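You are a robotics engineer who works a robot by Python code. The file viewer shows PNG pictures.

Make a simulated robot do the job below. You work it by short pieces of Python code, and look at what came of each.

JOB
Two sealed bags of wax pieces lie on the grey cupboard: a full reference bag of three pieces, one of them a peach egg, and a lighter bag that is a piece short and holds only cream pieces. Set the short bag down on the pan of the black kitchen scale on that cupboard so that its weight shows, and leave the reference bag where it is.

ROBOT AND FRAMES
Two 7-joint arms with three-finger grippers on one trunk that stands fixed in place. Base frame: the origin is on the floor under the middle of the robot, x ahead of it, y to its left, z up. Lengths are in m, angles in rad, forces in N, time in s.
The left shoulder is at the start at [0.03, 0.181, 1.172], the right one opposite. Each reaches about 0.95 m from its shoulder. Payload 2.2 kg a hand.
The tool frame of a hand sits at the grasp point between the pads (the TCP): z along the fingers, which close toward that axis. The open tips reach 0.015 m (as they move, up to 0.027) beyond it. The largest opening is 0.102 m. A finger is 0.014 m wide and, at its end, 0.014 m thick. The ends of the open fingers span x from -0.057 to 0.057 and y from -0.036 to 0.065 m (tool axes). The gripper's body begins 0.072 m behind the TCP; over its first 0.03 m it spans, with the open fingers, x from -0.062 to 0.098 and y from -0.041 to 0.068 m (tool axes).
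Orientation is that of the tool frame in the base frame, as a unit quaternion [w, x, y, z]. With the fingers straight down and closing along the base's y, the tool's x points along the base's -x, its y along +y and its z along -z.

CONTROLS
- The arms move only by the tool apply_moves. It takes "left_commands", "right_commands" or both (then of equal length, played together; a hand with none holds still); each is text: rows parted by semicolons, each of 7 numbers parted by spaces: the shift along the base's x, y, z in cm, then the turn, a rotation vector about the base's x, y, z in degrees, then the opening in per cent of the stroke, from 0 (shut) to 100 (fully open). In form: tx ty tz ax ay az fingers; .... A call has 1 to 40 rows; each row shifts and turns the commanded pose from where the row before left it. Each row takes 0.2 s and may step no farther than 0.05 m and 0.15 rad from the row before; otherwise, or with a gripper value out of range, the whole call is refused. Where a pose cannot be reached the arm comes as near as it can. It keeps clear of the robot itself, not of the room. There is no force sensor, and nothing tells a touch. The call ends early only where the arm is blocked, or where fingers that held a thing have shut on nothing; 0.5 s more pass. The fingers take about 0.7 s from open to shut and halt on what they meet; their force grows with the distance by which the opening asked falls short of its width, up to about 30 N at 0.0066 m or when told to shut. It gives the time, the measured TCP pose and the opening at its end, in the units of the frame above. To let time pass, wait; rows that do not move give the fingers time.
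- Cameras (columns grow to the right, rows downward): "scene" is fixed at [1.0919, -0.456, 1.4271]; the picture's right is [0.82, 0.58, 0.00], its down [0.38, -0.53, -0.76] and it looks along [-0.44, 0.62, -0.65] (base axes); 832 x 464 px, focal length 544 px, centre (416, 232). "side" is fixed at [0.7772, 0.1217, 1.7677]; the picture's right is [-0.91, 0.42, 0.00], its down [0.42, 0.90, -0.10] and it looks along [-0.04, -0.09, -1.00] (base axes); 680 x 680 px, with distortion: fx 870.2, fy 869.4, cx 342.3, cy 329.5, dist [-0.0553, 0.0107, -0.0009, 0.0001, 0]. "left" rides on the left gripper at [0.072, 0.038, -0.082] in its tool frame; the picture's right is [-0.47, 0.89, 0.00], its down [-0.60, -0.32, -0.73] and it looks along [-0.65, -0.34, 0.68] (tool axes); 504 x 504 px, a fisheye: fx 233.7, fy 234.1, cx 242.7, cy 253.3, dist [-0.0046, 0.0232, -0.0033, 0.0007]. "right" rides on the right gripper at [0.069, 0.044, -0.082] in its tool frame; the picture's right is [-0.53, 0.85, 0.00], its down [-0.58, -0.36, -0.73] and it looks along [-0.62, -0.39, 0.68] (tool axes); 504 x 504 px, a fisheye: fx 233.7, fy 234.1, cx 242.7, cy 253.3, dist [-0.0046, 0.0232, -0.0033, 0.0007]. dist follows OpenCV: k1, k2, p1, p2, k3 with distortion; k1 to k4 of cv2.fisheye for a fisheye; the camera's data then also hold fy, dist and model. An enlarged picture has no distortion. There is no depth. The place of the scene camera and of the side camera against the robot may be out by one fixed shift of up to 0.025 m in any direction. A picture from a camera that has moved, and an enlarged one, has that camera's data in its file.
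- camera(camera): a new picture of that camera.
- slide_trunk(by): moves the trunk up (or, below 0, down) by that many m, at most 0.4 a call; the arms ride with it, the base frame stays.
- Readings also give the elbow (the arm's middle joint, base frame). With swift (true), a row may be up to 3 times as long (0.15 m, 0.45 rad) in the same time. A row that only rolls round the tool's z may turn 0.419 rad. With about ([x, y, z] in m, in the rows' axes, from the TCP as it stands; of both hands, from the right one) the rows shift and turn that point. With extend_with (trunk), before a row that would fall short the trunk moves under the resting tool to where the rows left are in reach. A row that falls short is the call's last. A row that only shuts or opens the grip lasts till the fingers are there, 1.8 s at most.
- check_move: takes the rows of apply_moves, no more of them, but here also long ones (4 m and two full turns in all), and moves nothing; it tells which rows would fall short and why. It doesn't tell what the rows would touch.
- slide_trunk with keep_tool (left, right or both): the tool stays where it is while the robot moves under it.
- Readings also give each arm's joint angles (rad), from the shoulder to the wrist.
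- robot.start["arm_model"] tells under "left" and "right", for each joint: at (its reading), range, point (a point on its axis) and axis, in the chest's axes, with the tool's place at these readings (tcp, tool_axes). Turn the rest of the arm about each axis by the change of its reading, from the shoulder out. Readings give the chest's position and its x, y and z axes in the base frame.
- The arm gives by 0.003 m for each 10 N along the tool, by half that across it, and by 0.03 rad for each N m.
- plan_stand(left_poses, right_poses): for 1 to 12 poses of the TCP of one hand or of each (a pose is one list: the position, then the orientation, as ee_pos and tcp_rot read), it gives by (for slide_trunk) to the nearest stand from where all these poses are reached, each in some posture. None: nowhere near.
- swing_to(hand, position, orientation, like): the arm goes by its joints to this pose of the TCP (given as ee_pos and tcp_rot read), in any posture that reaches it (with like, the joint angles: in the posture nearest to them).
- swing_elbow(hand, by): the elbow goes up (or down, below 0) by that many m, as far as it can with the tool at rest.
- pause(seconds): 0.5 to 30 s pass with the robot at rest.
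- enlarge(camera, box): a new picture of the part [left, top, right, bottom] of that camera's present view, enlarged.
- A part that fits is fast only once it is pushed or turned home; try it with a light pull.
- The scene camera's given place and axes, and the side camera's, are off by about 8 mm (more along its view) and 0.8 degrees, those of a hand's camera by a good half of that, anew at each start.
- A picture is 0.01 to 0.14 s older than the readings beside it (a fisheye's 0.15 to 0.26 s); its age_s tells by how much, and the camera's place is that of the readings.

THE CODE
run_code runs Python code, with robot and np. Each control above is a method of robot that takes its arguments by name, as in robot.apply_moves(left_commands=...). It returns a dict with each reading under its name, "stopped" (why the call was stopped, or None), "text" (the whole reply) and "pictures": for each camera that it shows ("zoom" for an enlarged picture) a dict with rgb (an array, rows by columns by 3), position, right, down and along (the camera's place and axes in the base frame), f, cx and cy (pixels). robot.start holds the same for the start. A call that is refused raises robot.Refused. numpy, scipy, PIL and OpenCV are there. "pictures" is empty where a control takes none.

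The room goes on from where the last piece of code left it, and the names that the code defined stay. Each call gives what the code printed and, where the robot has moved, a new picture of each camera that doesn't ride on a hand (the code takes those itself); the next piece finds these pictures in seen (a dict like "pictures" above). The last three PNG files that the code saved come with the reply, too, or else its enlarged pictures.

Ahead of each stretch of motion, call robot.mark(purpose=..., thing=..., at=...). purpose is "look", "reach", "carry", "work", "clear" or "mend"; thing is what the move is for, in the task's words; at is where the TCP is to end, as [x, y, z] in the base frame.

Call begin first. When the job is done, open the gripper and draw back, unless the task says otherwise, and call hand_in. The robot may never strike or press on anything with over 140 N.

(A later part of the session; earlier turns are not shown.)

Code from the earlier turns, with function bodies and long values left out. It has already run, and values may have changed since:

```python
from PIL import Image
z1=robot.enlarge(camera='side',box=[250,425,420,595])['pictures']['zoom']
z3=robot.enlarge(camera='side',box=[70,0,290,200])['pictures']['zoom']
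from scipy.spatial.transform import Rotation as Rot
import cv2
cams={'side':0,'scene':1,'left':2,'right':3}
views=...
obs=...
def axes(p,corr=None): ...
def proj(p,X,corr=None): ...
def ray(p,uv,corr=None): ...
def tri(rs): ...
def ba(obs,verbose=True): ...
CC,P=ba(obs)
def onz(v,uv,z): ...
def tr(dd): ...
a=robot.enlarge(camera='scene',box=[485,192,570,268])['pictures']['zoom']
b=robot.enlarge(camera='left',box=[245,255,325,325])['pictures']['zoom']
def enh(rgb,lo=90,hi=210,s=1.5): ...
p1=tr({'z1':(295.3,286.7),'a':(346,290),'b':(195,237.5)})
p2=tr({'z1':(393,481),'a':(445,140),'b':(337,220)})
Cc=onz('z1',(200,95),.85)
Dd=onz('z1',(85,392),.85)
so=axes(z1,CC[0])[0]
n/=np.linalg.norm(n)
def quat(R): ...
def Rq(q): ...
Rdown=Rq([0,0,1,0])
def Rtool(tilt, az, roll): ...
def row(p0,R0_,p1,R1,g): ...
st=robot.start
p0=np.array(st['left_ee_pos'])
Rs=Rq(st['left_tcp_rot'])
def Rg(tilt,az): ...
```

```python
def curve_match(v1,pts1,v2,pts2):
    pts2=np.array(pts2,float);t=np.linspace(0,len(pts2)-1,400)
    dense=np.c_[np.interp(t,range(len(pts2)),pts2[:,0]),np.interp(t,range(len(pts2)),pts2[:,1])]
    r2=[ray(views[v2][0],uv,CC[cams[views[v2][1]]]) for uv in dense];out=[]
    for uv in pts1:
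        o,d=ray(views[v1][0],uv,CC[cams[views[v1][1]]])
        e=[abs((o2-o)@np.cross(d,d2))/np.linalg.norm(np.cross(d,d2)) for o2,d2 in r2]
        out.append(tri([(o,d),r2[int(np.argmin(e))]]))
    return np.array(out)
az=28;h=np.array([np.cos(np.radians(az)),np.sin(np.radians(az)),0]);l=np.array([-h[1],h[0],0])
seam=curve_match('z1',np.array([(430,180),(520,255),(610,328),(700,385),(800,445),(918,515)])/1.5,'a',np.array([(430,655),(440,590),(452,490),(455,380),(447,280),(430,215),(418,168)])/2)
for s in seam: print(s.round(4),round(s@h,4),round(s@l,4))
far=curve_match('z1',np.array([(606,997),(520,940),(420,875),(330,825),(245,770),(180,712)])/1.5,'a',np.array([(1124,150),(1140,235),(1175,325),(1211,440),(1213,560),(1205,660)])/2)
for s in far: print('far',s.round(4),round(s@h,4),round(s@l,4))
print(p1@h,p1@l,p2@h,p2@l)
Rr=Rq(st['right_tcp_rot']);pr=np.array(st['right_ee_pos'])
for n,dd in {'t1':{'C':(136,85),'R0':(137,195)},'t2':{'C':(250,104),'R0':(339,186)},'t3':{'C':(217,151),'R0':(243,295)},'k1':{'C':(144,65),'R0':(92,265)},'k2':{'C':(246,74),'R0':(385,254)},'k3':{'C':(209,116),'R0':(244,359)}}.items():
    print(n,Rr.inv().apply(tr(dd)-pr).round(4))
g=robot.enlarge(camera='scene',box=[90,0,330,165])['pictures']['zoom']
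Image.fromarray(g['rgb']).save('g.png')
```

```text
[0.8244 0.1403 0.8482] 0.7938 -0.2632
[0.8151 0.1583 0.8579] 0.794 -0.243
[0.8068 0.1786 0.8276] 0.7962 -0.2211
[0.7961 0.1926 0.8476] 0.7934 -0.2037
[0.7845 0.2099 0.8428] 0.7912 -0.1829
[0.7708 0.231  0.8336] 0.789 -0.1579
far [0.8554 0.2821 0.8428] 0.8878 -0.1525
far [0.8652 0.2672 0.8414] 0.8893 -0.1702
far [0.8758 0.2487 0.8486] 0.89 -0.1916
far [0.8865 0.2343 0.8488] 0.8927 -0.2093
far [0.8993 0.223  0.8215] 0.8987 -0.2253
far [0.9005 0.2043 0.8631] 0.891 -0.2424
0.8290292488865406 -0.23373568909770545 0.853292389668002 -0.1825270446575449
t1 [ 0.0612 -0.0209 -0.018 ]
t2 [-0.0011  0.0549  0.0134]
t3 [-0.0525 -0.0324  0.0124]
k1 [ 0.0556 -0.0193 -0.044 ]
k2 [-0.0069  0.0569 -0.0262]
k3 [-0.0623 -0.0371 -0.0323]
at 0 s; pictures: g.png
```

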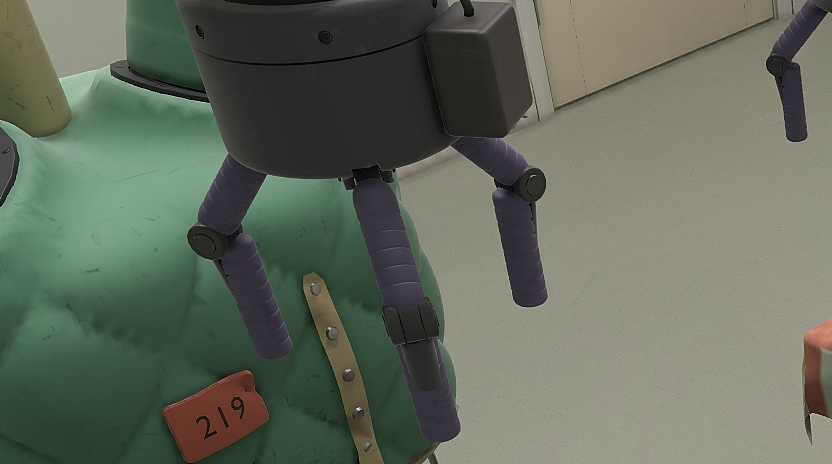

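```python
from scipy.spatial.transform import Slerp
from math import comb
cur={'p':p0.copy(),'R':Rs,'g':100.}
def bez(pts,s):
    n=len(pts)-1;return sum(comb(n,i)*(1-s)**(n-i)*s**i*np.array(pts[i],float) for i in range(n+1))
def plan(pts,R1=None,g1=None,n=12,rs=(0,1),gs=(0,1),ease=True):
    R1=cur['R'] if R1 is None else R1;g1=cur['g'] if g1 is None else g1
    sl=Slerp([0,1],Rot.concatenate([cur['R'],R1]));W=[(cur['p'],cur['R'],cur['g'])]
    for k in range(1,n+1):
        t=k/n;s=(0.5-0.5*np.cos(np.pi*t)) if ease else t
        f=lambda ab:float(np.clip((s-ab[0])/(ab[1]-ab[0]),0,1))
        W.append((bez([cur['p']]+list(pts),s),sl(f(rs)),cur['g']+(g1-cur['g'])*f(gs)))
    return W
def rows_of(W): return '; '.join(row(W[i][0],W[i][1],W[i+1][0],W[i+1][1],W[i+1][2]) for i in range(len(W)-1))
def go(W):
    r=robot.apply_moves(left_commands=rows_of(W));print(r['text'])
    cur.update(p=W[-1][0],R=W[-1][1],g=W[-1][2])
    print('aim',cur['p'].round(4),'err mm',((np.array(r['left_ee_pos'])-cur['p'])*1000).round(1),'rot err deg',np.degrees((Rq(r['left_tcp_rot'])*cur['R'].inv()).as_rotvec()).round(2))
    return r
Z=np.array([0,0,1.])
def HL(hh,ll,z): return hh*h+ll*l+z*Z
pre=HL(0.735,-0.222,0.872);Rgr=Rg(72,28)
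W=plan([pre-0.10*h+0.04*Z,pre],Rgr,66,n=19)
print(robot.check_move(left_commands=rows_of(W))['text'])
robot.mark(purpose='reach',thing='short bag',at=[float(v) for v in pre])
r=go(W)
L1=robot.camera(camera='left')['pictures']['left'];views['L1']=(L1,'left')
Image.fromarray(L1['rgb']).resize((1008,1008),Image.LANCZOS).save('l1.png')
s1=robot.enlarge(camera='side',box=[250,360,490,600])['pictures']['zoom'];views['s1']=(s1,'side')
c1=robot.enlarge(camera='scene',box=[370,160,580,280])['pictures']['zoom'];views['c1']=(c1,'scene')
Image.fromarray(s1['rgb']).save('s1.png');Image.fromarray(c1['rgb']).save('c1.png')
```

```text
every row is in reach
time: 5.0
left_ee_pos: [0.7547, 0.1509, 0.8712]
left_tcp_rot: [0.302, 0.418, 0.693, 0.505]
left_grip_width: 0.066
left_joint angles: [-0.072, 1.11, 0.522, 1.063, -2.419, 1.079, 0.969]
left_elbow: [0.3811, 0.1673, 1.2121]
right_ee_pos: [0.6094, -0.1606, 1.1374]
right_tcp_rot: [0.0, 0.001, 1.0, 0.0]
right_grip_width: 0.0996
right_joint angles: [-0.159, 0.613, 0.084, 1.276, -0.37, 1.248, 0.291]
right_elbow: [0.2815, -0.2346, 1.4411]
left joints allow a turn about the tool's z of: [4.014, -2.094]
trunk travel left (down, up): [-0.256, 0.284]
chest position: [-0.0028, -0.0074, 1.1715]
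chest axes: [[1.0, 0.0, 0.0021], [0.0, 1.0, 0.0068], [-0.0021, -0.0068, 1.0]]
aim [0.7532 0.149  0.872 ] err mm [ 1.5  1.9 -0.8] rot err deg [ 0.2   0.06 -0.04]
at 5 s; pictures: scene, side, l1.png, s1.png, c1.png
```

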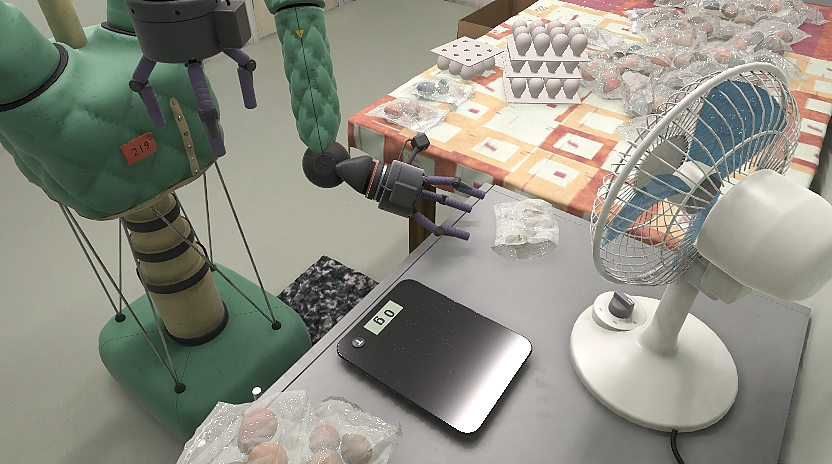

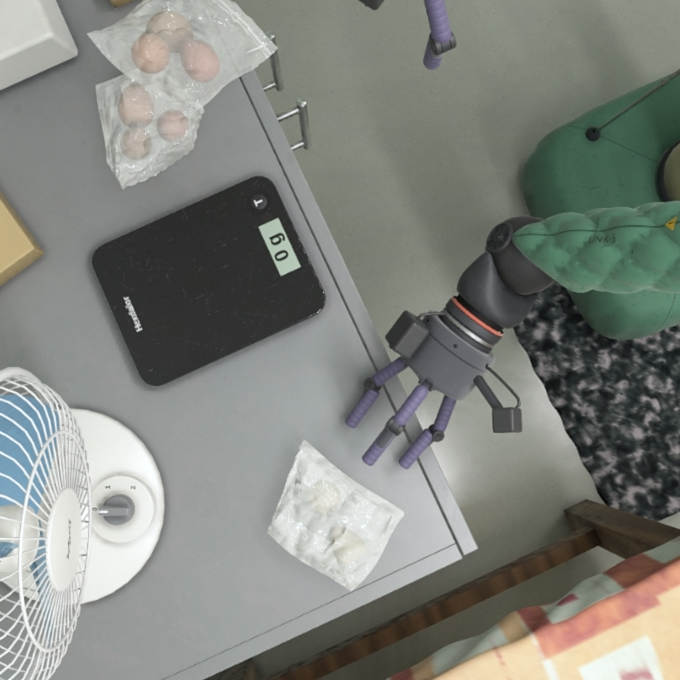

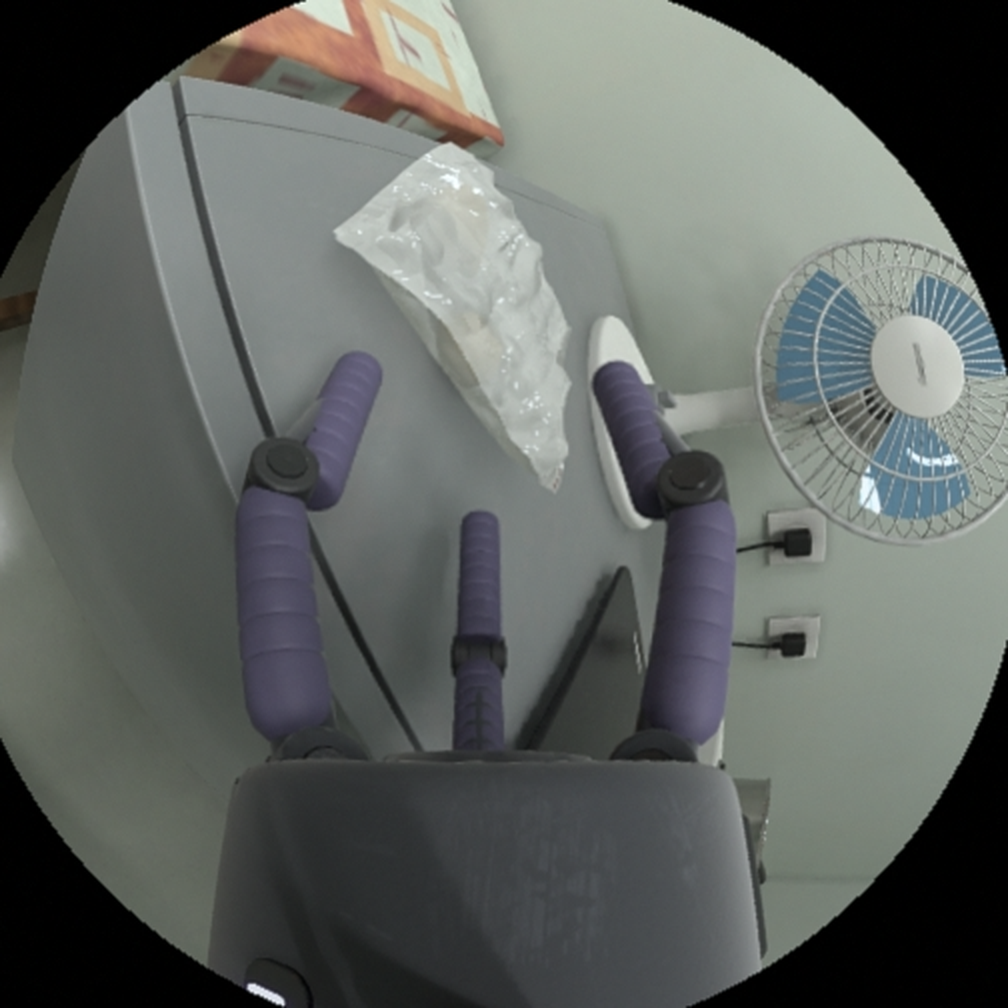

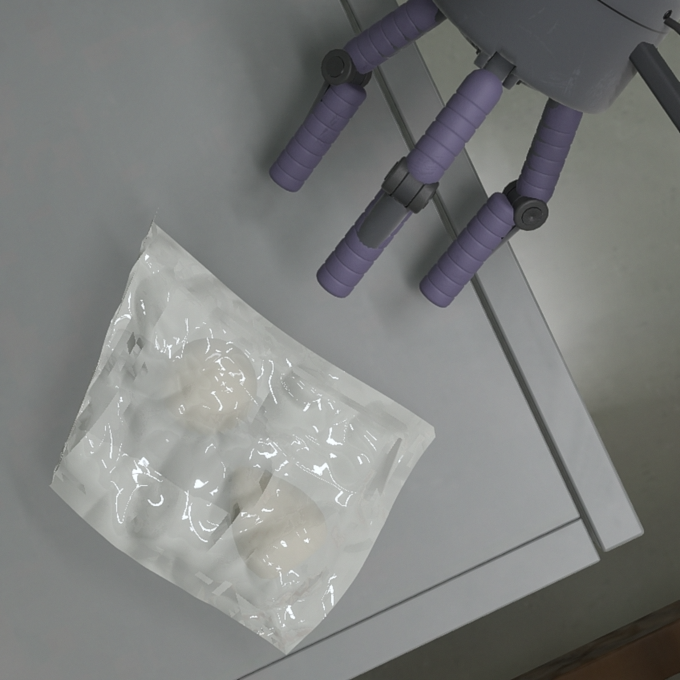

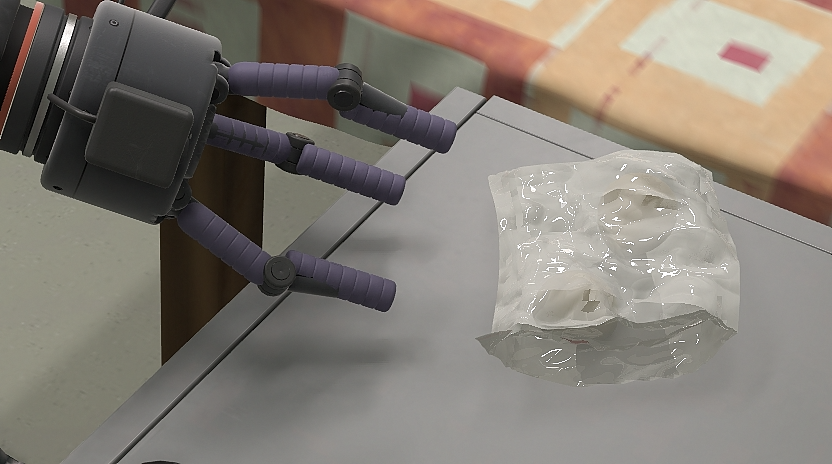

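```python
obs['J']['L1']=(93,57.3);obs['K']['L1']=(90.3,38.3);obs['bA']['L1']=(167.3,116.5)
obs['tR']={'s1':(284,186),'c1':(391,296)};obs['tT']={'s1':(332,291),'c1':(450,138)};obs['tL']={'s1':(433,301),'c1':(399,190)}
obs.pop('bD');obs.pop('refc')
obs['bC']={'z1':(223,37),'a':(189,339.5),'b':(26,328),'L1':(277.5,246.5)}
CC,P=ba(obs)
pl=np.array(r['left_ee_pos']);Rl=Rq(r['left_tcp_rot'])
for n in ['tR','tT','tL']: print(n,Rl.inv().apply(P[n]-pl).round(4),P[n]@h,P[n]@l,P[n][2]-P['J'][2])
b1=robot.enlarge(camera='left',box=[150,65,310,255])['pictures']['zoom'];views['b1']=(b1,'left')
enh(b1['rgb'],80,210,2).save('b1.png')
seam=curve_match('z1',np.array([(430,180),(520,255),(610,328),(700,385),(800,445),(918,515)])/1.5,'L1',np.array([(335,238),(358,252),(395,280),(440,318),(465,355),(495,410),(525,460),(545,487)])/2)
for s in seam: print(s.round(4),round(s@h,4),round(s@l,4))
```

```text
J [0.7314 0.2914 0.8214] [0.7382 0.2903 0.817 ] {'zc': np.float64(0.3), 'z2': np.float64(0.9), 'zl': np.float64(0.6), 'zr': np.float64(0.3), 'L1': np.float64(0.3)}
K [0.7315 0.3082 0.8212] [0.7381 0.3073 0.817 ] {'zc': np.float64(0.3), 'z2': np.float64(0.5), 'zl': np.float64(0.7), 'zr': np.float64(0.6), 'L1': np.float64(0.4)}
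D1 [ 0.7559 -0.1059  0.8384] [ 0.7653 -0.1125  0.8356] {'zs1': np.float64(0.5), 'zs2': np.float64(0.1), 'zls': np.float64(0.1), 'zrs': np.float64(0.5)}
D2 [ 0.7794 -0.1062  0.838 ] [ 0.7891 -0.1127  0.8354] {'zs1': np.float64(0.1), 'zs2': np.float64(0.2), 'zls': np.float64(0.2), 'zrs': np.float64(0.4)}
D3 [ 0.7795 -0.0465  0.838 ] [ 0.7891 -0.0526  0.8354] {'zs1': np.float64(0.0), 'zs2': np.float64(0.3), 'zls': np.float64(0.5), 'zrs': np.float64(0.3)}
D4 [ 0.7558 -0.0464  0.8386] [ 0.7652 -0.0525  0.8357] {'zs1': np.float64(0.2), 'zs2': np.float64(0.2), 'zls': np.float64(0.2), 'zrs': np.float64(0.2)}
T [ 0.7681 -0.1307  0.8402] [ 0.7778 -0.1375  0.8374] {'zs1': np.float64(0.3), 'zs2': np.float64(0.2), 'zls': np.float64(0.3), 'zrs': np.float64(0.6)}
bA [0.7674 0.238  0.8343] [0.7757 0.2363 0.8295] {'z1': np.float64(1.2), 'z2': np.float64(0.6), 'zl': np.float64(0.8), 'zr': np.float64(1.1), 'L1': np.float64(0.9)}
bB [0.8492 0.2895 0.8431] [0.8608 0.2853 0.8393] {'z1': np.float64(0.3), 'z2': np.float64(0.4), 'zl': np.float64(0.4)}
bC [0.8231 0.1224 0.8546] [0.8351 0.1153 0.8508] {'z1': np.float64(0.4), 'a': np.float64(0.7), 'b': np.float64(0.5), 'L1': np.float64(0.8)}
tR [0.7756 0.1364 0.84  ] [0.7883 0.127  0.8411] {'s1': np.float64(0.1), 'c1': np.float64(0.1)}
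tT [0.7759 0.1759 0.8993] [0.7882 0.1668 0.8996] {'s1': np.float64(0.0), 'c1': np.float64(0.0)}
tL [0.7426 0.1986 0.8416] [0.7549 0.1894 0.842 ] {'s1': np.float64(0.6), 'c1': np.float64(0.6)}
[[-11.11  -5.82  -5.43  -0.2   -0.35  -0.19]
 [  7.37   8.42  -7.44  -0.04  -0.23  -0.09]
 [  0.06   2.03  -2.81  -0.12  -0.04  -0.11]
 [  2.18  -0.42   1.59  -0.13  -0.22   0.31]]
tR [-0.037  -0.0228  0.0268] 0.7556623829875964 -0.25797824451911333 0.024106164085431203
tT [-0.0016  0.0384  0.0265] 0.7742565152746792 -0.22278031770942225 0.08260372075015354
tL [ 0.0338 -0.0223  0.0264] 0.7554391475024722 -0.1871328933071924 0.024971903830241393
[0.8291 0.1421 0.8416] 0.7988 -0.2638
[0.8201 0.161  0.8414] 0.7997 -0.2428
[0.8108 0.1793 0.8426] 0.8001 -0.2224
[0.8004 0.1949 0.844 ] 0.7983 -0.2037
[0.7888 0.2124 0.8398] 0.7961 -0.1828
[0.7748 0.2333 0.8314] 0.7936 -0.1578
at 5 s; pictures: b1.png
```

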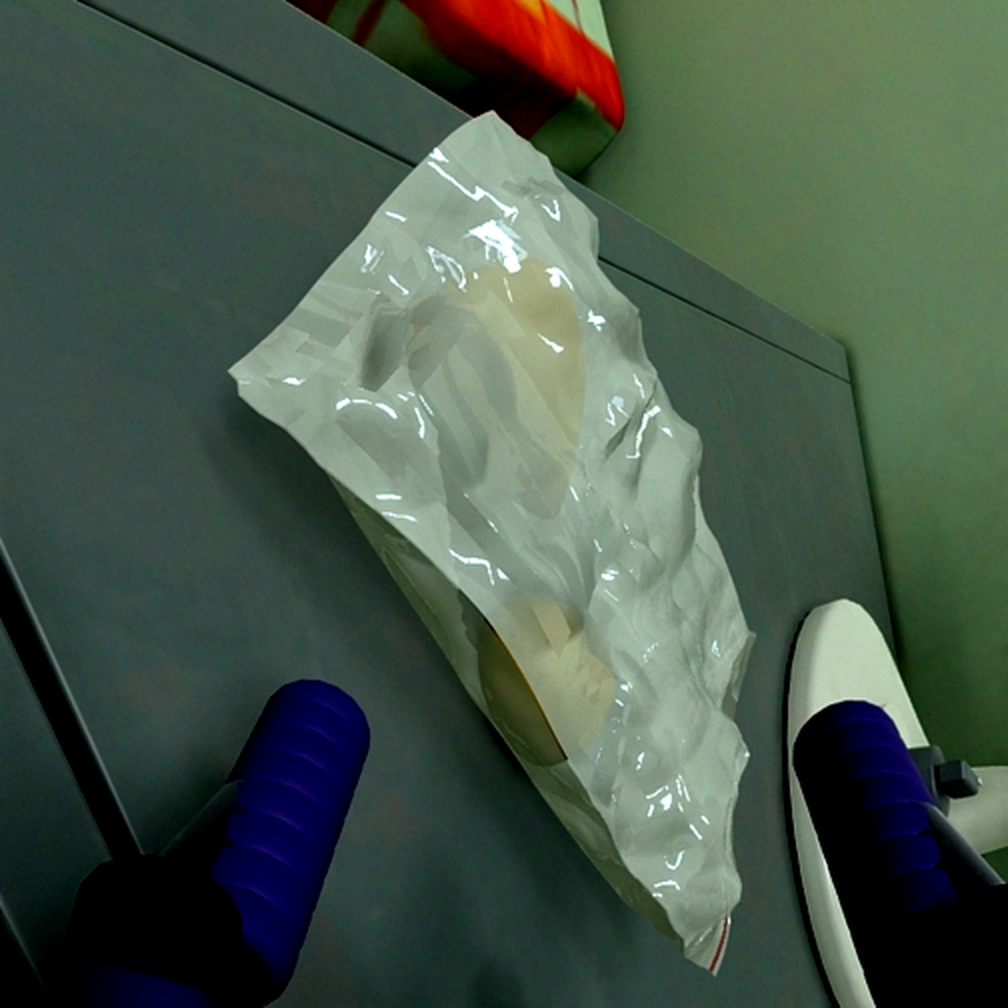

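```python
def look(tag,sb=[250,390,470,610],cb=[420,170,595,270]):
    L=robot.camera(camera='left')['pictures']['left'];views['L'+tag]=(L,'left')
    b=robot.enlarge(camera='left',box=[110,70,370,330])['pictures']['zoom'];views['b'+tag]=(b,'left')
    Image.fromarray(b['rgb']).resize((1008,1008),Image.LANCZOS).save(f'b{tag}.png')
    s=robot.enlarge(camera='side',box=sb)['pictures']['zoom'];views['s'+tag]=(s,'side')
    c=robot.enlarge(camera='scene',box=cb)['pictures']['zoom'];views['c'+tag]=(c,'scene')
    Image.fromarray(s['rgb']).save(f's{tag}.png');Image.fromarray(c['rgb']).save(f'c{tag}.png')
gp=HL(0.800,-0.222,0.8565)
W=plan([HL(0.755,-0.222,0.8565),HL(0.77,-0.222,0.8565),gp],n=8)
robot.mark(purpose='reach',thing='short bag',at=[float(v) for v in gp])
r=go(W);look('2')
```

```text
time: 7.0
left_ee_pos: [0.8128, 0.1813, 0.8559]
left_tcp_rot: [0.302, 0.418, 0.693, 0.505]
left_grip_width: 0.066
left_joint angles: [-0.007, 1.29, 0.384, 0.85, -2.416, 0.93, 0.864]
left_elbow: [0.392, 0.1757, 1.1682]
right_ee_pos: [0.6094, -0.1607, 1.1375]
right_tcp_rot: [0.0, 0.001, 1.0, 0.0]
right_grip_width: 0.0996
right_joint angles: [-0.159, 0.613, 0.084, 1.278, -0.37, 1.248, 0.291]
right_elbow: [0.2815, -0.2346, 1.4411]
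left joints allow a turn about the tool's z of: [3.84, -2.269]
trunk travel left (down, up): [-0.256, 0.284]
chest position: [-0.0026, -0.0074, 1.1715]
chest axes: [[1.0, 0.0, 0.002], [0.0, 1.0, 0.0068], [-0.002, -0.0068, 1.0]]
aim [0.8106 0.1796 0.8565] err mm [ 2.2  1.7 -0.6] rot err deg [ 0.2   0.06 -0.04]
at 7 s; pictures: scene, side, b2.png, s2.png, c2.png
```

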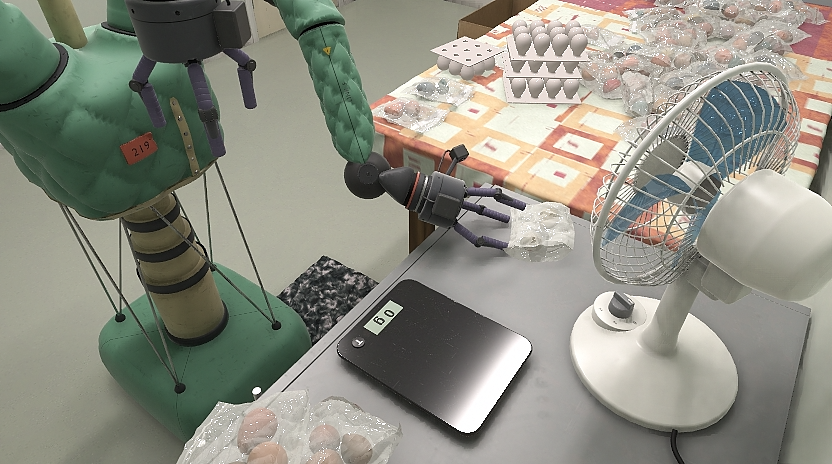

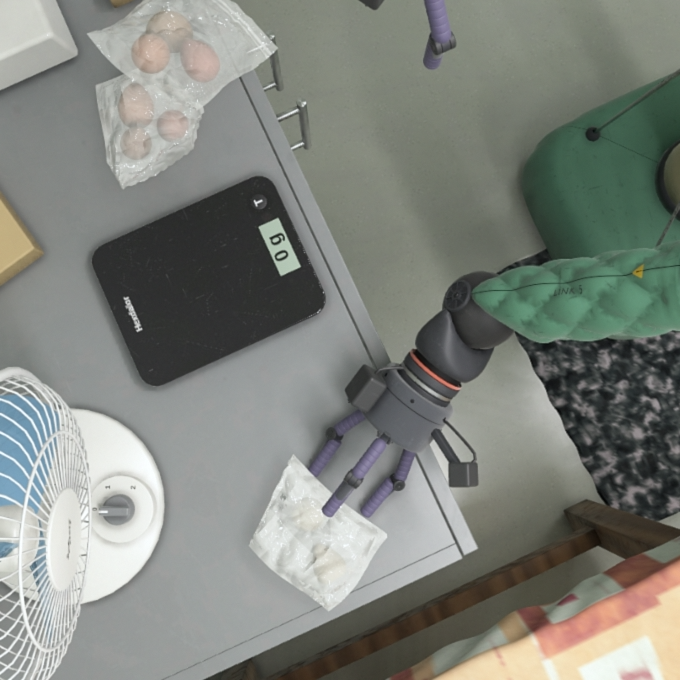

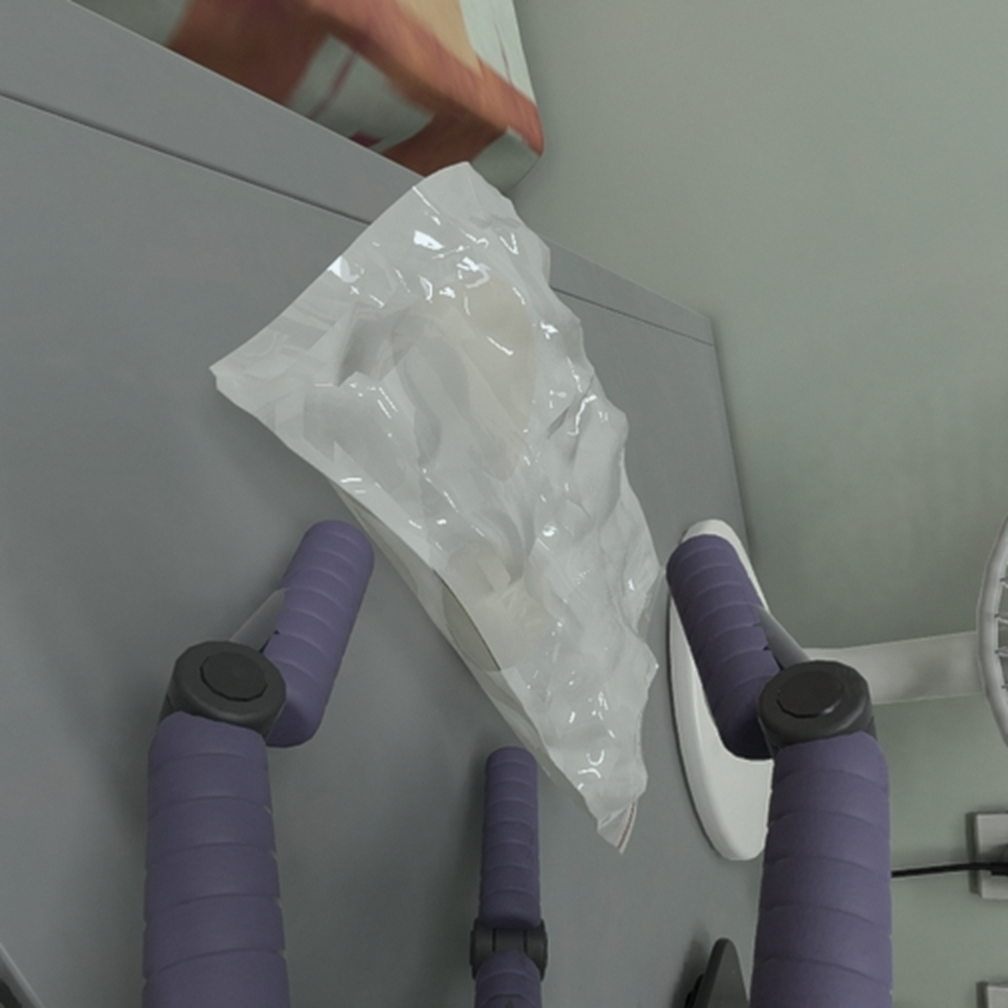

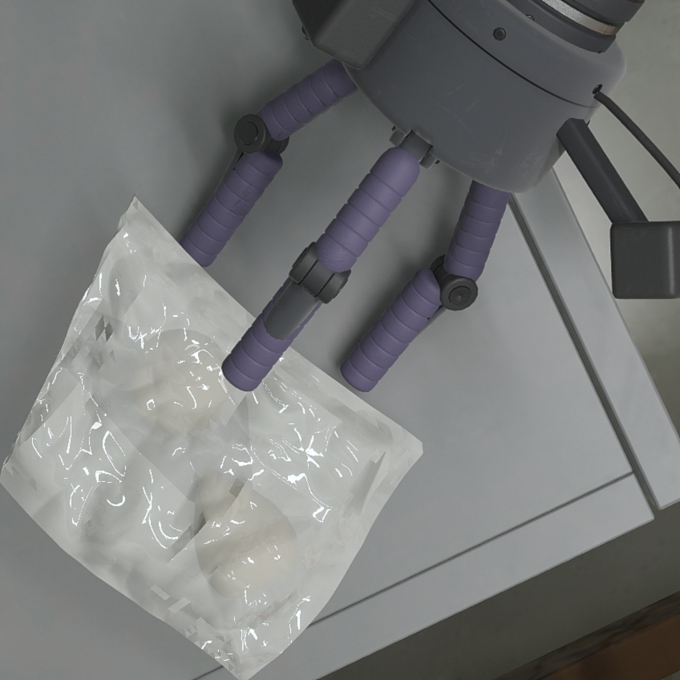

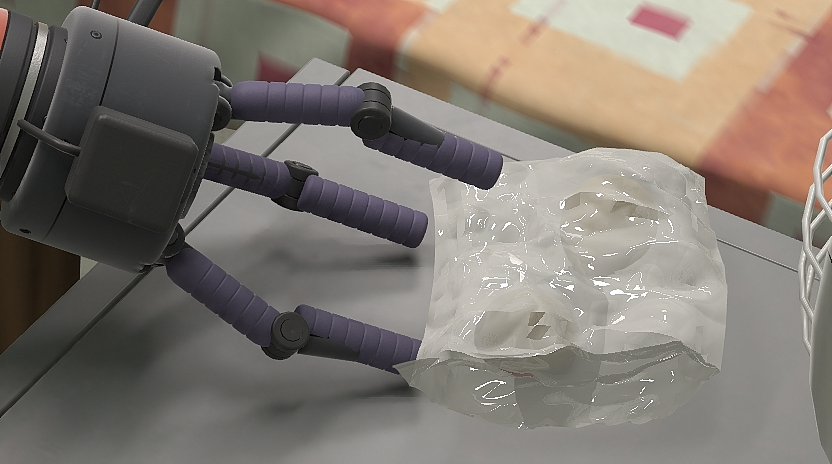

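```python
A1=tr({'z1':(612,350),'a':(210,83)});A2=tr({'s2':(422,447),'c2':(430,181)})
C1=tr({'z1':(223,37),'a':(189,339.5)});C2=tr({'s2':(140,184),'c2':(393,365)})
D1=tr({'z1':(71.5,427),'a':(602,330)})
s3=robot.enlarge(camera='side',box=[235,445,405,615])['pictures']['zoom'];views['s3']=(s3,'side');enh(s3['rgb'],100,200,1.5).save('s3.png')
print(A1,A2,C1,C2,D1)
ang=lambda v:np.degrees(np.arctan2(v[1],v[0]))
dth=ang(C2-A2)-ang(C1-A1);print('turn',dth,np.linalg.norm(C2-A2),np.linalg.norm(C1-A1))
Rb=Rot.from_euler('z',dth,degrees=True);tb=(A2+C2)/2-Rb.apply((A1+C1)/2);tb[2]=0
mv=lambda X:Rb.apply(X)+tb
p1=tr({'z1':(295.3,286.7),'a':(346,290),'b':(195,237.5)});p2=tr({'z1':(393,481),'a':(445,140),'b':(337,220)})
print('now: B',mv(P['bB']),'D',mv(D1),'pieces',mv(p1),mv(p2))
print('door front corner',tr({'zc':(552,443),'z2':(210,12),'zl':(345,46),'zr':(487,151)}),'door back corner',tr({'zc':(474,481),'z2':(246,25),'zl':(357,75)}),'K',P['K'])
print('door edge',onz('S',(300,187),.816),onz('S',(400,393),.816))
# visual hull in the bag's first pose
def mask(v,poly,s):
    m=np.zeros(views[v][0]['rgb'].shape[:2],np.uint8);cv2.fillPoly(m,[np.round(np.array(poly)/s).astype(np.int32)],1);return m
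sil={'z1':mask('z1',[(328,88),(430,180),(520,255),(610,328),(700,385),(800,445),(918,515),(920,540),(860,625),(810,730),(750,840),(690,920),(606,997),(520,940),(420,875),(330,825),(245,770),(180,712),(107,641),(135,570),(175,460),(205,395),(240,290),(280,185)],1.5),
'a':mask('a',[(418,165),(520,137),(750,110),(850,82),(1010,92),(1124,150),(1130,200),(1175,325),(1211,440),(1213,560),(1205,660),(1120,745),(1030,795),(900,818),(710,830),(600,808),(480,768),(420,725),(378,679),(430,655),(452,490),(455,380),(447,280)],2),
'b':mask('b',[(530,215),(600,255),(700,320),(890,440),(936,440),(885,495),(835,545),(680,668),(600,690),(490,743),(380,705),(325,719),(140,695),(52,657),(150,570),(300,435),(440,320),(505,230)],2),
'b1':mask('b1',[(230,372),(330,275),(410,175),(450,135),(492,111),(550,160),(597,220),(600,265),(640,315),(670,410),(700,435),(700,510),(755,635),(740,720),(749,755),(735,810),(741,895),(716,975),(660,930),(560,830),(470,690),(380,555),(330,475),(240,395)],2),
'b2':mask('b2',[(211,369),(300,297),(380,212),(430,175),(468,162),(510,200),(549,250),(551,285),(580,320),(600,385),(625,412),(627,465),(668,568),(652,640),(658,665),(645,720),(646,790),(623,853),(560,785),(480,690),(400,580),(330,480),(218,388)],2)}
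gx,gy,gz=np.meshgrid(np.arange(.78,.95,.002),np.arange(.11,.32,.002),np.arange(.817,.88,.001),indexing='ij')
G=np.c_[gx.ravel(),gy.ravel(),gz.ravel()];G0=Rb.inv().apply(G-tb);ok=np.ones(len(G),bool)
for v,m in sil.items():
    uv=np.round(proj(views[v][0],G if v=='b2' else G0,CC[cams[views[v][1]]])).astype(int)
    ins=(uv[:,0]>=0)&(uv[:,0]<m.shape[1])&(uv[:,1]>=0)&(uv[:,1]<m.shape[0])
    o=np.zeros(len(G),bool);o[ins]=m[uv[ins,1],uv[ins,0]]>0;ok&=o
ok=ok.reshape(gx.shape);top=np.where(ok,gz,0.817).max(2)-.817;bot=np.where(ok,gz,0.916).min(2)-.817
print('y   ',(gy[0,::5,0]*1000).round().astype(int))
for i in range(0,gx.shape[0],5): print(round(gx[i,0,0],3),' '.join(f'{v:3d}' for v in (top[i,::5]*1000).round().astype(int)))
for i in range(0,gx.shape[0],5): print(round(gx[i,0,0],3),' '.join(f'{v:3d}' for v in (bot[i,::5]*1000).round().astype(int)))
for t in [50,60,72]:
    for x in [0.88,0.90,0.92,0.94,0.96]:
        rr=robot.check_move(left_commands=row(cur['p'],cur['R'],[x,0.218,0.885],Rg(t,0),66));print(t,x,rr['text'][:170])
```

```text
[0.77541536 0.23504826 0.82988832] [0.80160961 0.24990462 0.82463735] [0.8348687  0.11484342 0.85060561] [0.85150612 0.12499079 0.84963115] [0.91532896 0.19220395 0.83897156]
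turn -4.542898656458149 0.1368130795769277 0.13569490680784663
now: B [0.89075297 0.29307652 0.8392872 ] D [0.93776557 0.19592419 0.83897156] pieces [0.86882707 0.19381678 0.8233564 ] [0.8707843  0.25097428 0.83583896]
door front corner [0.71871604 0.30585471 0.81495684] door back corner [0.73549367 0.30595867 0.81528156] K [0.73811612 0.30733532 0.81697476]
door edge [ 0.72794199 -0.13925873  0.816     ] [0.72375319 0.11726364 0.816     ]
y    [110 120 130 140 150 160 170 180 190 200 210 220 230 240 250 260 270 280
 290 300 310 320]
0.78   0   0   0   0   0   0   0   0   0   0   0   0   0   0   0   0   0   0   0   0   0   0
0.79   0   0   0   0   0   0   0   0   0   0   0   0   0   0   0   0   0   0   0   0   0   0
0.8   0   0   0   0   0   0   0   0   0   0   0   0   0   0   0   0   0   0   0   0   0   0
0.81   0   0   0   0   0   0   0   0   0   0   0   0   0  25  19   0   0   0   0   0   0   0
0.82   0   0   0   0   0   0   0   0   0   0   0  43  38  32  26  15   0   0   0   0   0   0
0.83   0   0   0   0   0   0   0   0   0  61  56  50  44  37  31  25   0   0   0   0   0   0
0.84   0   0   0   0   0   0  52  56  59  61  60  55  49  43  36  30  24   0   0   0   0   0
0.85   0   0   0   0  44  45  50  52  56  58  57  55  54  48  42  37  31   0   0   0   0   0
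0.86   0   0   0  38  40  43  48  49  54  55  53  52  52  49  47  44  37  31   0   0   0   0
0.87   0   0   0  35  37  40  45  47  52  52  50  49  50  46  45  41  39  33   0   0   0   0
0.88   0   0   0   0  34  38  41  44  49  48  47  46  47  42  41  37  36  31   0   0   0   0
0.89   0   0   0   0   0  36  38  42  47  45  43  42  43  39  38  35  33  29  23   0   0   0
0.9   0   0   0   0   0   0  34  39  43  42  40  39  40  36  35  32  29   0   0   0   0   0
0.91   0   0   0   0   0   0   0  37  40  38  37  35  37  33  31  12   0   0   0   0   0   0
0.92   0   0   0   0   0   0   0   2  37  35  33  32  34  24   0   0   0   0   0   0   0   0
0.93   0   0   0   0   0   0   0   0  33  31  29  21   0   0   0   0   0   0   0   0   0   0
0.94   0   0   0   0   0   0   0   0   0   0   0   0   0   0   0   0   0   0   0   0   0   0
0.78  99  99  99  99  99  99  99  99  99  99  99  99  99  99  99  99  99  99  99  99  99  99
0.79  99  99  99  99  99  99  99  99  99  99  99  99  99  99  99  99  99  99  99  99  99  99
0.8  99  99  99  99  99  99  99  99  99  99  99  99  99  99  99  99  99  99  99  99  99  99
0.81  99  99  99  99  99  99  99  99  99  99  99  99  99  15   7  99  99  99  99  99  99  99
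0.82  99  99  99  99  99  99  99  99  99  99  99  17  11   8   2  14  99  99  99  99  99  99
0.83  99  99  99  99  99  99  99  99  99  17  12   7   4   1   0  10  99  99  99  99  99  99
0.84  99  99  99  99  99  99  48  17  12   7   3   0   0   0   0   7  20  99  99  99  99  99
0.85  99  99  99  99  24  18  13   7   2   0   0   0   0   0   0   2  16  99  99  99  99  99
0.86  99  99  99  19  14   8   3   0   0   0   0   0   0   0   0   0  12  26  99  99  99  99
0.87  99  99  99  12   4   0   0   0   0   0   0   0   0   0   0   0   8  21  99  99  99  99
0.88  99  99  99  99   3   0   0   0   0   0   0   0   0   0   0   0   4  17  99  99  99  99
0.89  99  99  99  99  99   0   0   0   0   0   0   0   0   0   0   0   0  13  22  99  99  99
0.9  99  99  99  99  99  99   0   0   0   0   0   0   0   0   0   0   0  99  99  99  99  99
0.91  99  99  99  99  99  99  99   0   0   0   0   0   0   0   0   0  99  99  99  99  99  99
0.92  99  99  99  99  99  99  99   1   0   0   0   0   0   0  99  99  99  99  99  99  99  99
0.93  99  99  99  99  99  99  99  99   8   2   0   0   0  99  99  99  99  99  99  99  99  99
0.94  99  99  99  99  99  99  99  99  99  99  99  99  99  99  99  99  99  99  99  99  99  99
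50 0.88 left hand would fall short: row 1 (row 1: the arm can't take that pose from this posture; short by 0.005 m and 0.035 rad; another posture of the arm reaches the last pose
50 0.9 left hand would fall short: row 1 (row 1: the arm can't take that pose from this posture; short by 0.015 m and 0.087 rad; another posture of the arm reaches the last pose
50 0.92 left hand would fall short: row 1 (row 1: the arm is stretched; short by 0.021 m and 0.105 rad; the last pose is in reach with the trunk moved by -0.05 m; with extend_wit
50 0.94 left hand would fall short: row 1 (row 1: the arm is stretched; short by 0.024 m and 0.105 rad; no clear posture reaches the last pose from here; with extend_with the rob
50 0.96 left hand would fall short: row 1 (row 1: the arm is stretched; short by 0.047 m and 0.192 rad; no clear posture reaches the last pose from here; with extend_with the rob
60 0.88 every row is in reach
60 0.9 every row is in reach
60 0.92 left hand would fall short: row 1 (row 1: the arm is stretched; short by 0.005 m and 0.017 rad; another posture of the arm reaches the last pose; with extend_with the rob
60 0.94 left hand would fall short: row 1 (row 1: the arm is stretched; short by 0.019 m and 0.07 rad; the last pose is in reach with the trunk moved by -0.05 m; with extend_with
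60 0.96 left hand would fall short: row 1 (row 1: the arm is stretched; short by 0.035 m and 0.122 rad; no clear posture reaches the last pose from here; with extend_with the rob
72 0.88 left hand would fall short: row 1 (row 1: joint 5 at its end (1 is at the shoulder); short by 0.029 m and 0.175 rad; another posture of the arm reaches the last pose; wit
72 0.9 left hand would fall short: row 1 (row 1: joint 4, 5 at its end (1 is at the shoulder); short by 0.016 m and 0.087 rad; another posture of the arm reaches the last pose; 
72 0.92 left hand would fall short: row 1 (row 1: joint 4, 5 at its end (1 is at the shoulder); short by 0.017 m and 0.087 rad; another posture of the arm reaches the last pose; 
72 0.94 left hand would fall short: row 1 (row 1: joint 4, 5 at its end (1 is at the shoulder); short by 0.01 m and 0.035 rad; the last pose is in reach with the trunk moved by -
72 0.96 left hand would fall short: row 1 (row 1: the arm is stretched; short by 0.027 m and 0.087 rad; the last pose is in reach with the trunk moved by -0.1 m; with extend_with
at 7 s; pictures: scene, side, s3.png
```

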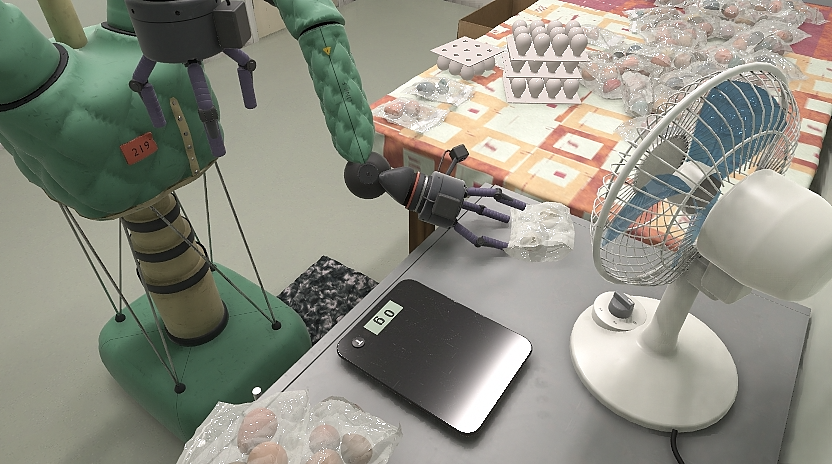

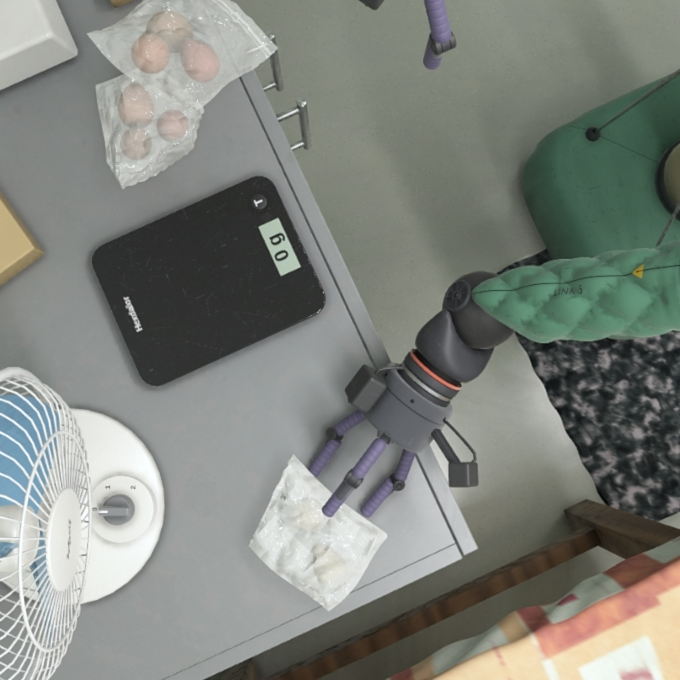

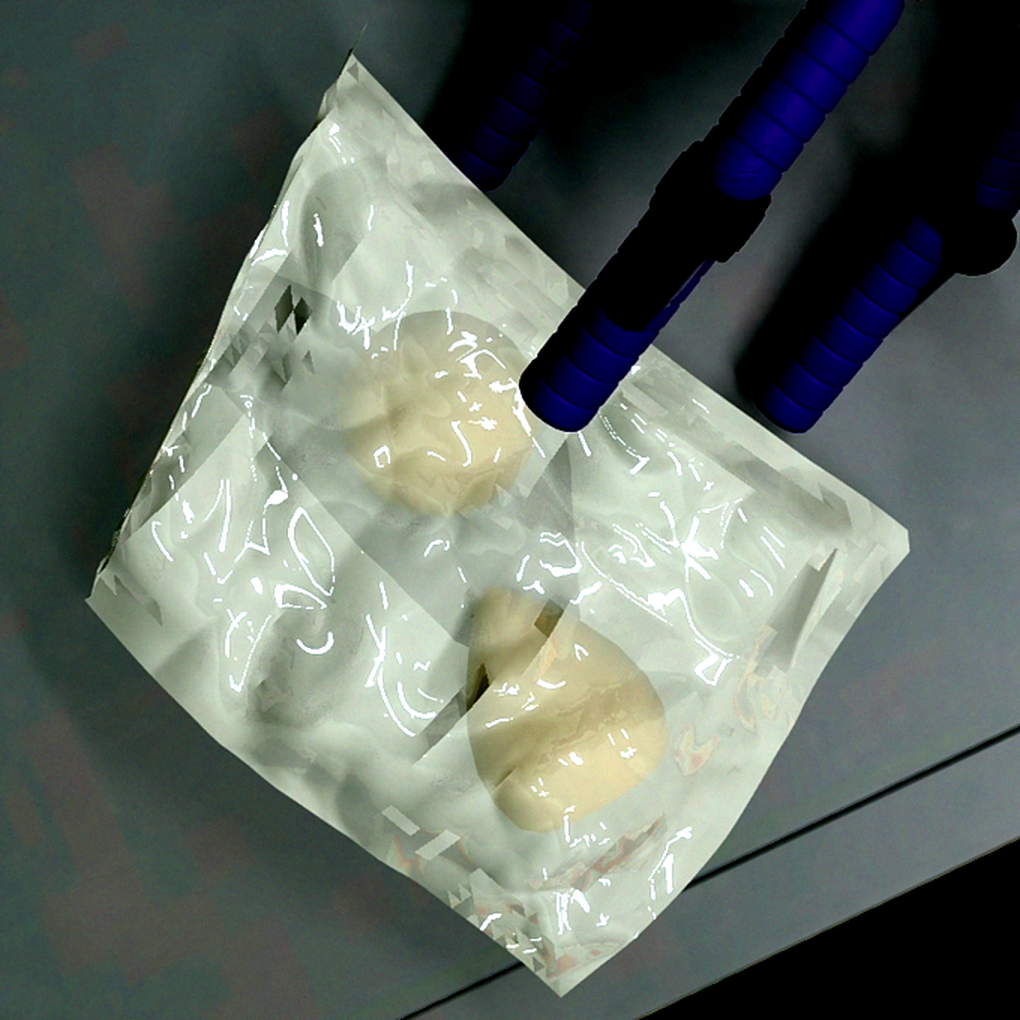

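```python
print(z1['f'],s3['f'])
a2=robot.enlarge(camera='scene',box=[499,194,584,270])['pictures']['zoom'];views['a2']=(a2,'scene');enh(a2['rgb'],80,220,2).save('a2.png')
def ortho(v,T=None,z=0.84,res=0.0002,x0=.78,y0=.10,n=(900,1050)):
    X,Y=np.meshgrid(x0+np.arange(n[0])*res,y0+np.arange(n[1])*res,indexing='ij')
    G=np.c_[X.ravel(),Y.ravel(),np.full(X.size,z)]
    if T: G=T(G)
    uv=proj(views[v][0],G,CC[cams[views[v][1]]]).astype(np.float32)
    return cv2.remap(views[v][0]['rgb'],uv[:,0].reshape(X.shape),uv[:,1].reshape(X.shape),cv2.INTER_CUBIC)
o1=ortho('z1',lambda G:Rb.inv().apply(G-tb));o2=ortho('s3')
ov=np.dstack([o1[...,1],o2[...,1],o2[...,1]])
Image.fromarray(np.clip((ov.astype(float)-100)*2.5,0,255).astype(np.uint8)).save('ov.png')
```

```text
3444.8 3434.7
at 7 s; pictures: a2.png, ov.png
```

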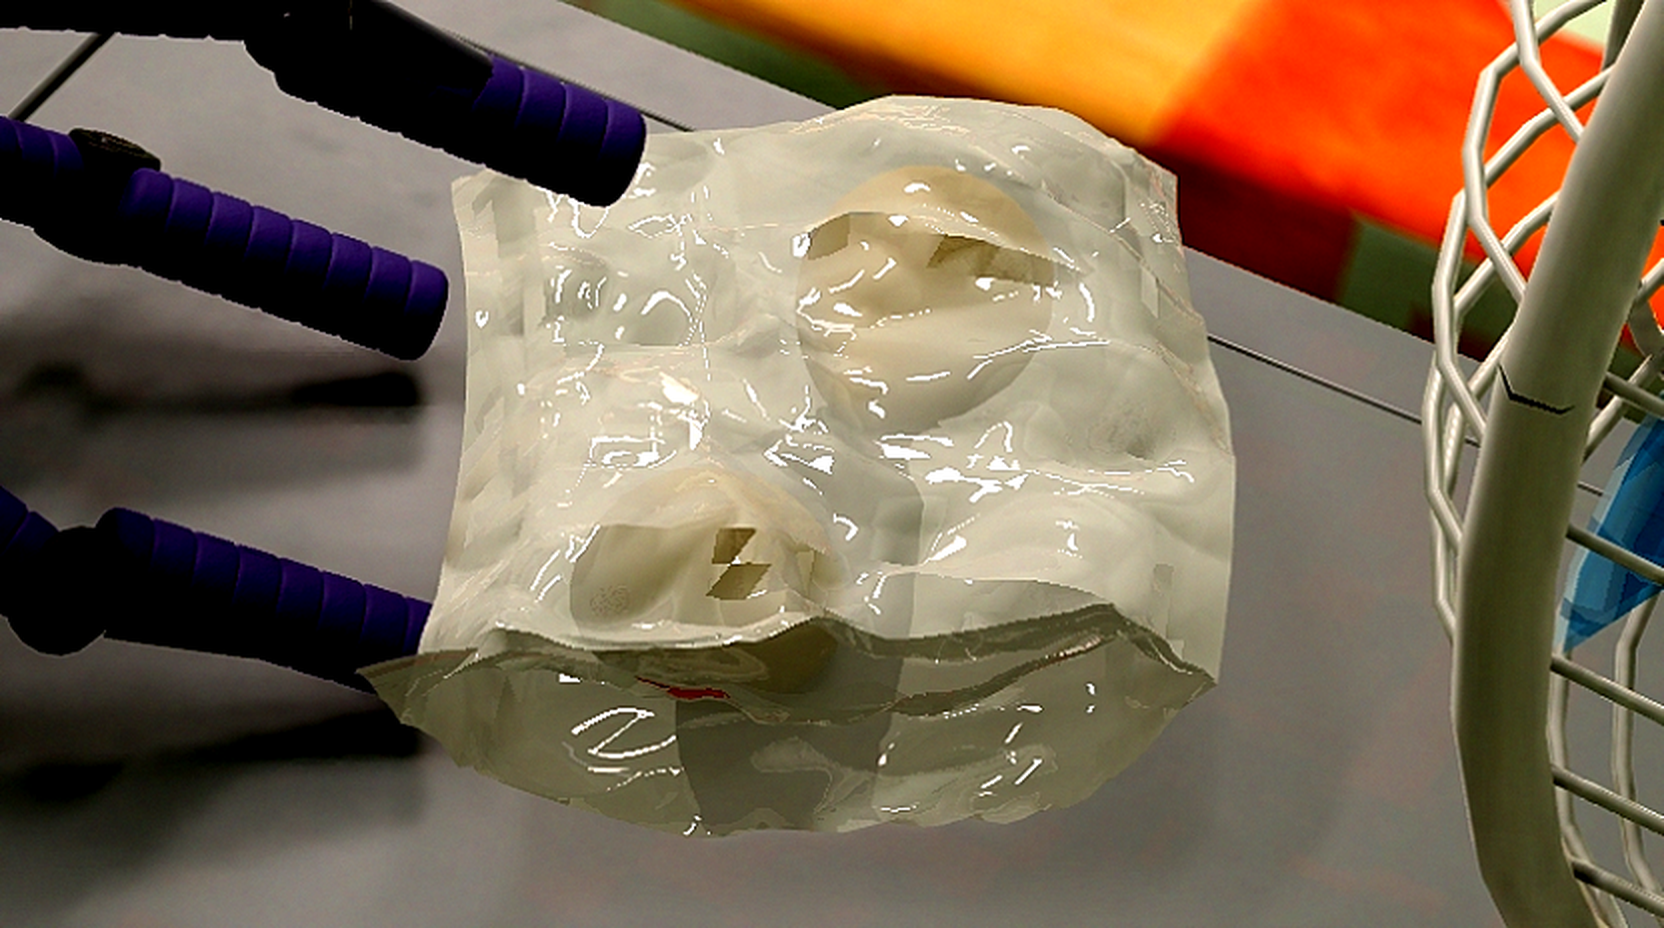

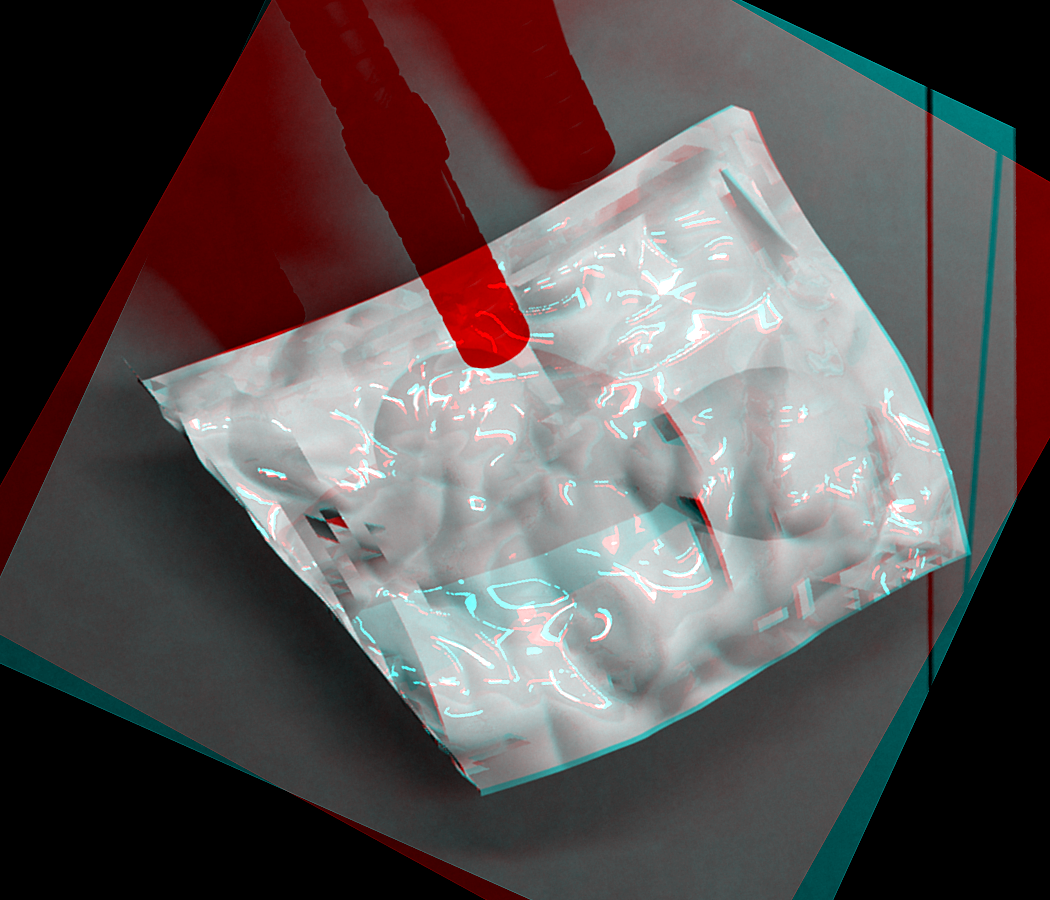

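```python
def T2(vs,va,cs,ca,extra={}): return tr({vs:np.array(cs)/1.5,va:np.array(ca)/2,**{k:np.array(v)/2 for k,v in extra.items()}})
for ex in [0,1]:
    bef=np.array([T2('z1','a',(918,515),(418,170),{'b1':(240,395)} if ex else {}),T2('z1','a',(606,997),(1124,150)),T2('z1','a',(335,55),(378,679),{'b1':(716,975)} if ex else {}),T2('z1','a',(107,641),(1205,660))])
    aft=np.array([T2('s3','a2',(908,530),(452,188),{'b2':(218,388)} if ex else {}),T2('s3','a2',(560,997),(1177,177)),T2('s3','a2',(366,24),(357,672),{'b2':(623,853)} if ex else {}),T2('s3','a2',(86,601),(1216,683))])
    print(bef.round(4));print(aft.round(4))
    from scipy.spatial.distance import pdist
    print((pdist(bef)*1000).round(1));print((pdist(aft)*1000).round(1))
    Rk,e=Rot.align_vectors(aft-aft.mean(0),bef-bef.mean(0));print(np.degrees(Rk.as_rotvec()),e,aft.mean(0)-bef.mean(0))
print(T2('s3','a2',(443,412),(703,585)),p1)
print(T2('s3','a2',(566,714),(925,295)),p2)
# has anything moved while the robot stood?
s4=robot.enlarge(camera='side',box=[235,445,405,615])['pictures']['zoom']
print(np.abs(s4['rgb'].astype(float)-s3['rgb']).mean())
z3b=robot.enlarge(camera='side',box=[70,0,290,200])['pictures']['zoom']
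ov=np.dstack([z3['rgb'][...,1],z3b['rgb'][...,1],z3b['rgb'][...,1]])
Image.fromarray(np.clip((ov.astype(float)-80)*2.2,0,255).astype(np.uint8)).resize((1020,1020)).save('ov2.png')
```

```text
[[0.7752 0.2337 0.8299]
 [0.8606 0.2853 0.8395]
 [0.8348 0.1148 0.8506]
 [0.9154 0.1923 0.839 ]]
[[0.8014 0.2488 0.8244]
 [0.8911 0.2946 0.8381]
 [0.8511 0.1247 0.8489]
 [0.9389 0.1966 0.8398]]
[100.3 134.6 146.5 172.8 108.  112.4]
[101.7 135.9 147.9 174.9 109.  113.9]
[-0.34788946 -2.49898409 -4.39356455] 0.001953464659675708 [ 0.02411335  0.0096404  -0.00192658]
[[0.7751 0.2341 0.8299]
 [0.8606 0.2853 0.8395]
 [0.835  0.1151 0.8509]
 [0.9154 0.1923 0.839 ]]
[[0.8012 0.2485 0.8238]
 [0.8911 0.2946 0.8381]
 [0.8508 0.1245 0.8485]
 [0.9389 0.1966 0.8398]]
[100.2 134.9 146.7 172.5 108.  112.1]
[102.1 135.8 148.  175.1 109.  114.2]
[-0.18383844 -2.78100519 -4.33868992] 0.002352019916884263 [ 0.02398827  0.0093549  -0.00221641]
[0.86913722 0.19460957 0.82199238] [0.84677397 0.18464286 0.8233564 ]
[0.87126714 0.25141171 0.83592513] [0.84419786 0.2417758  0.83583896]
0.7999156574394464
at 7 s; pictures: ov2.png
```

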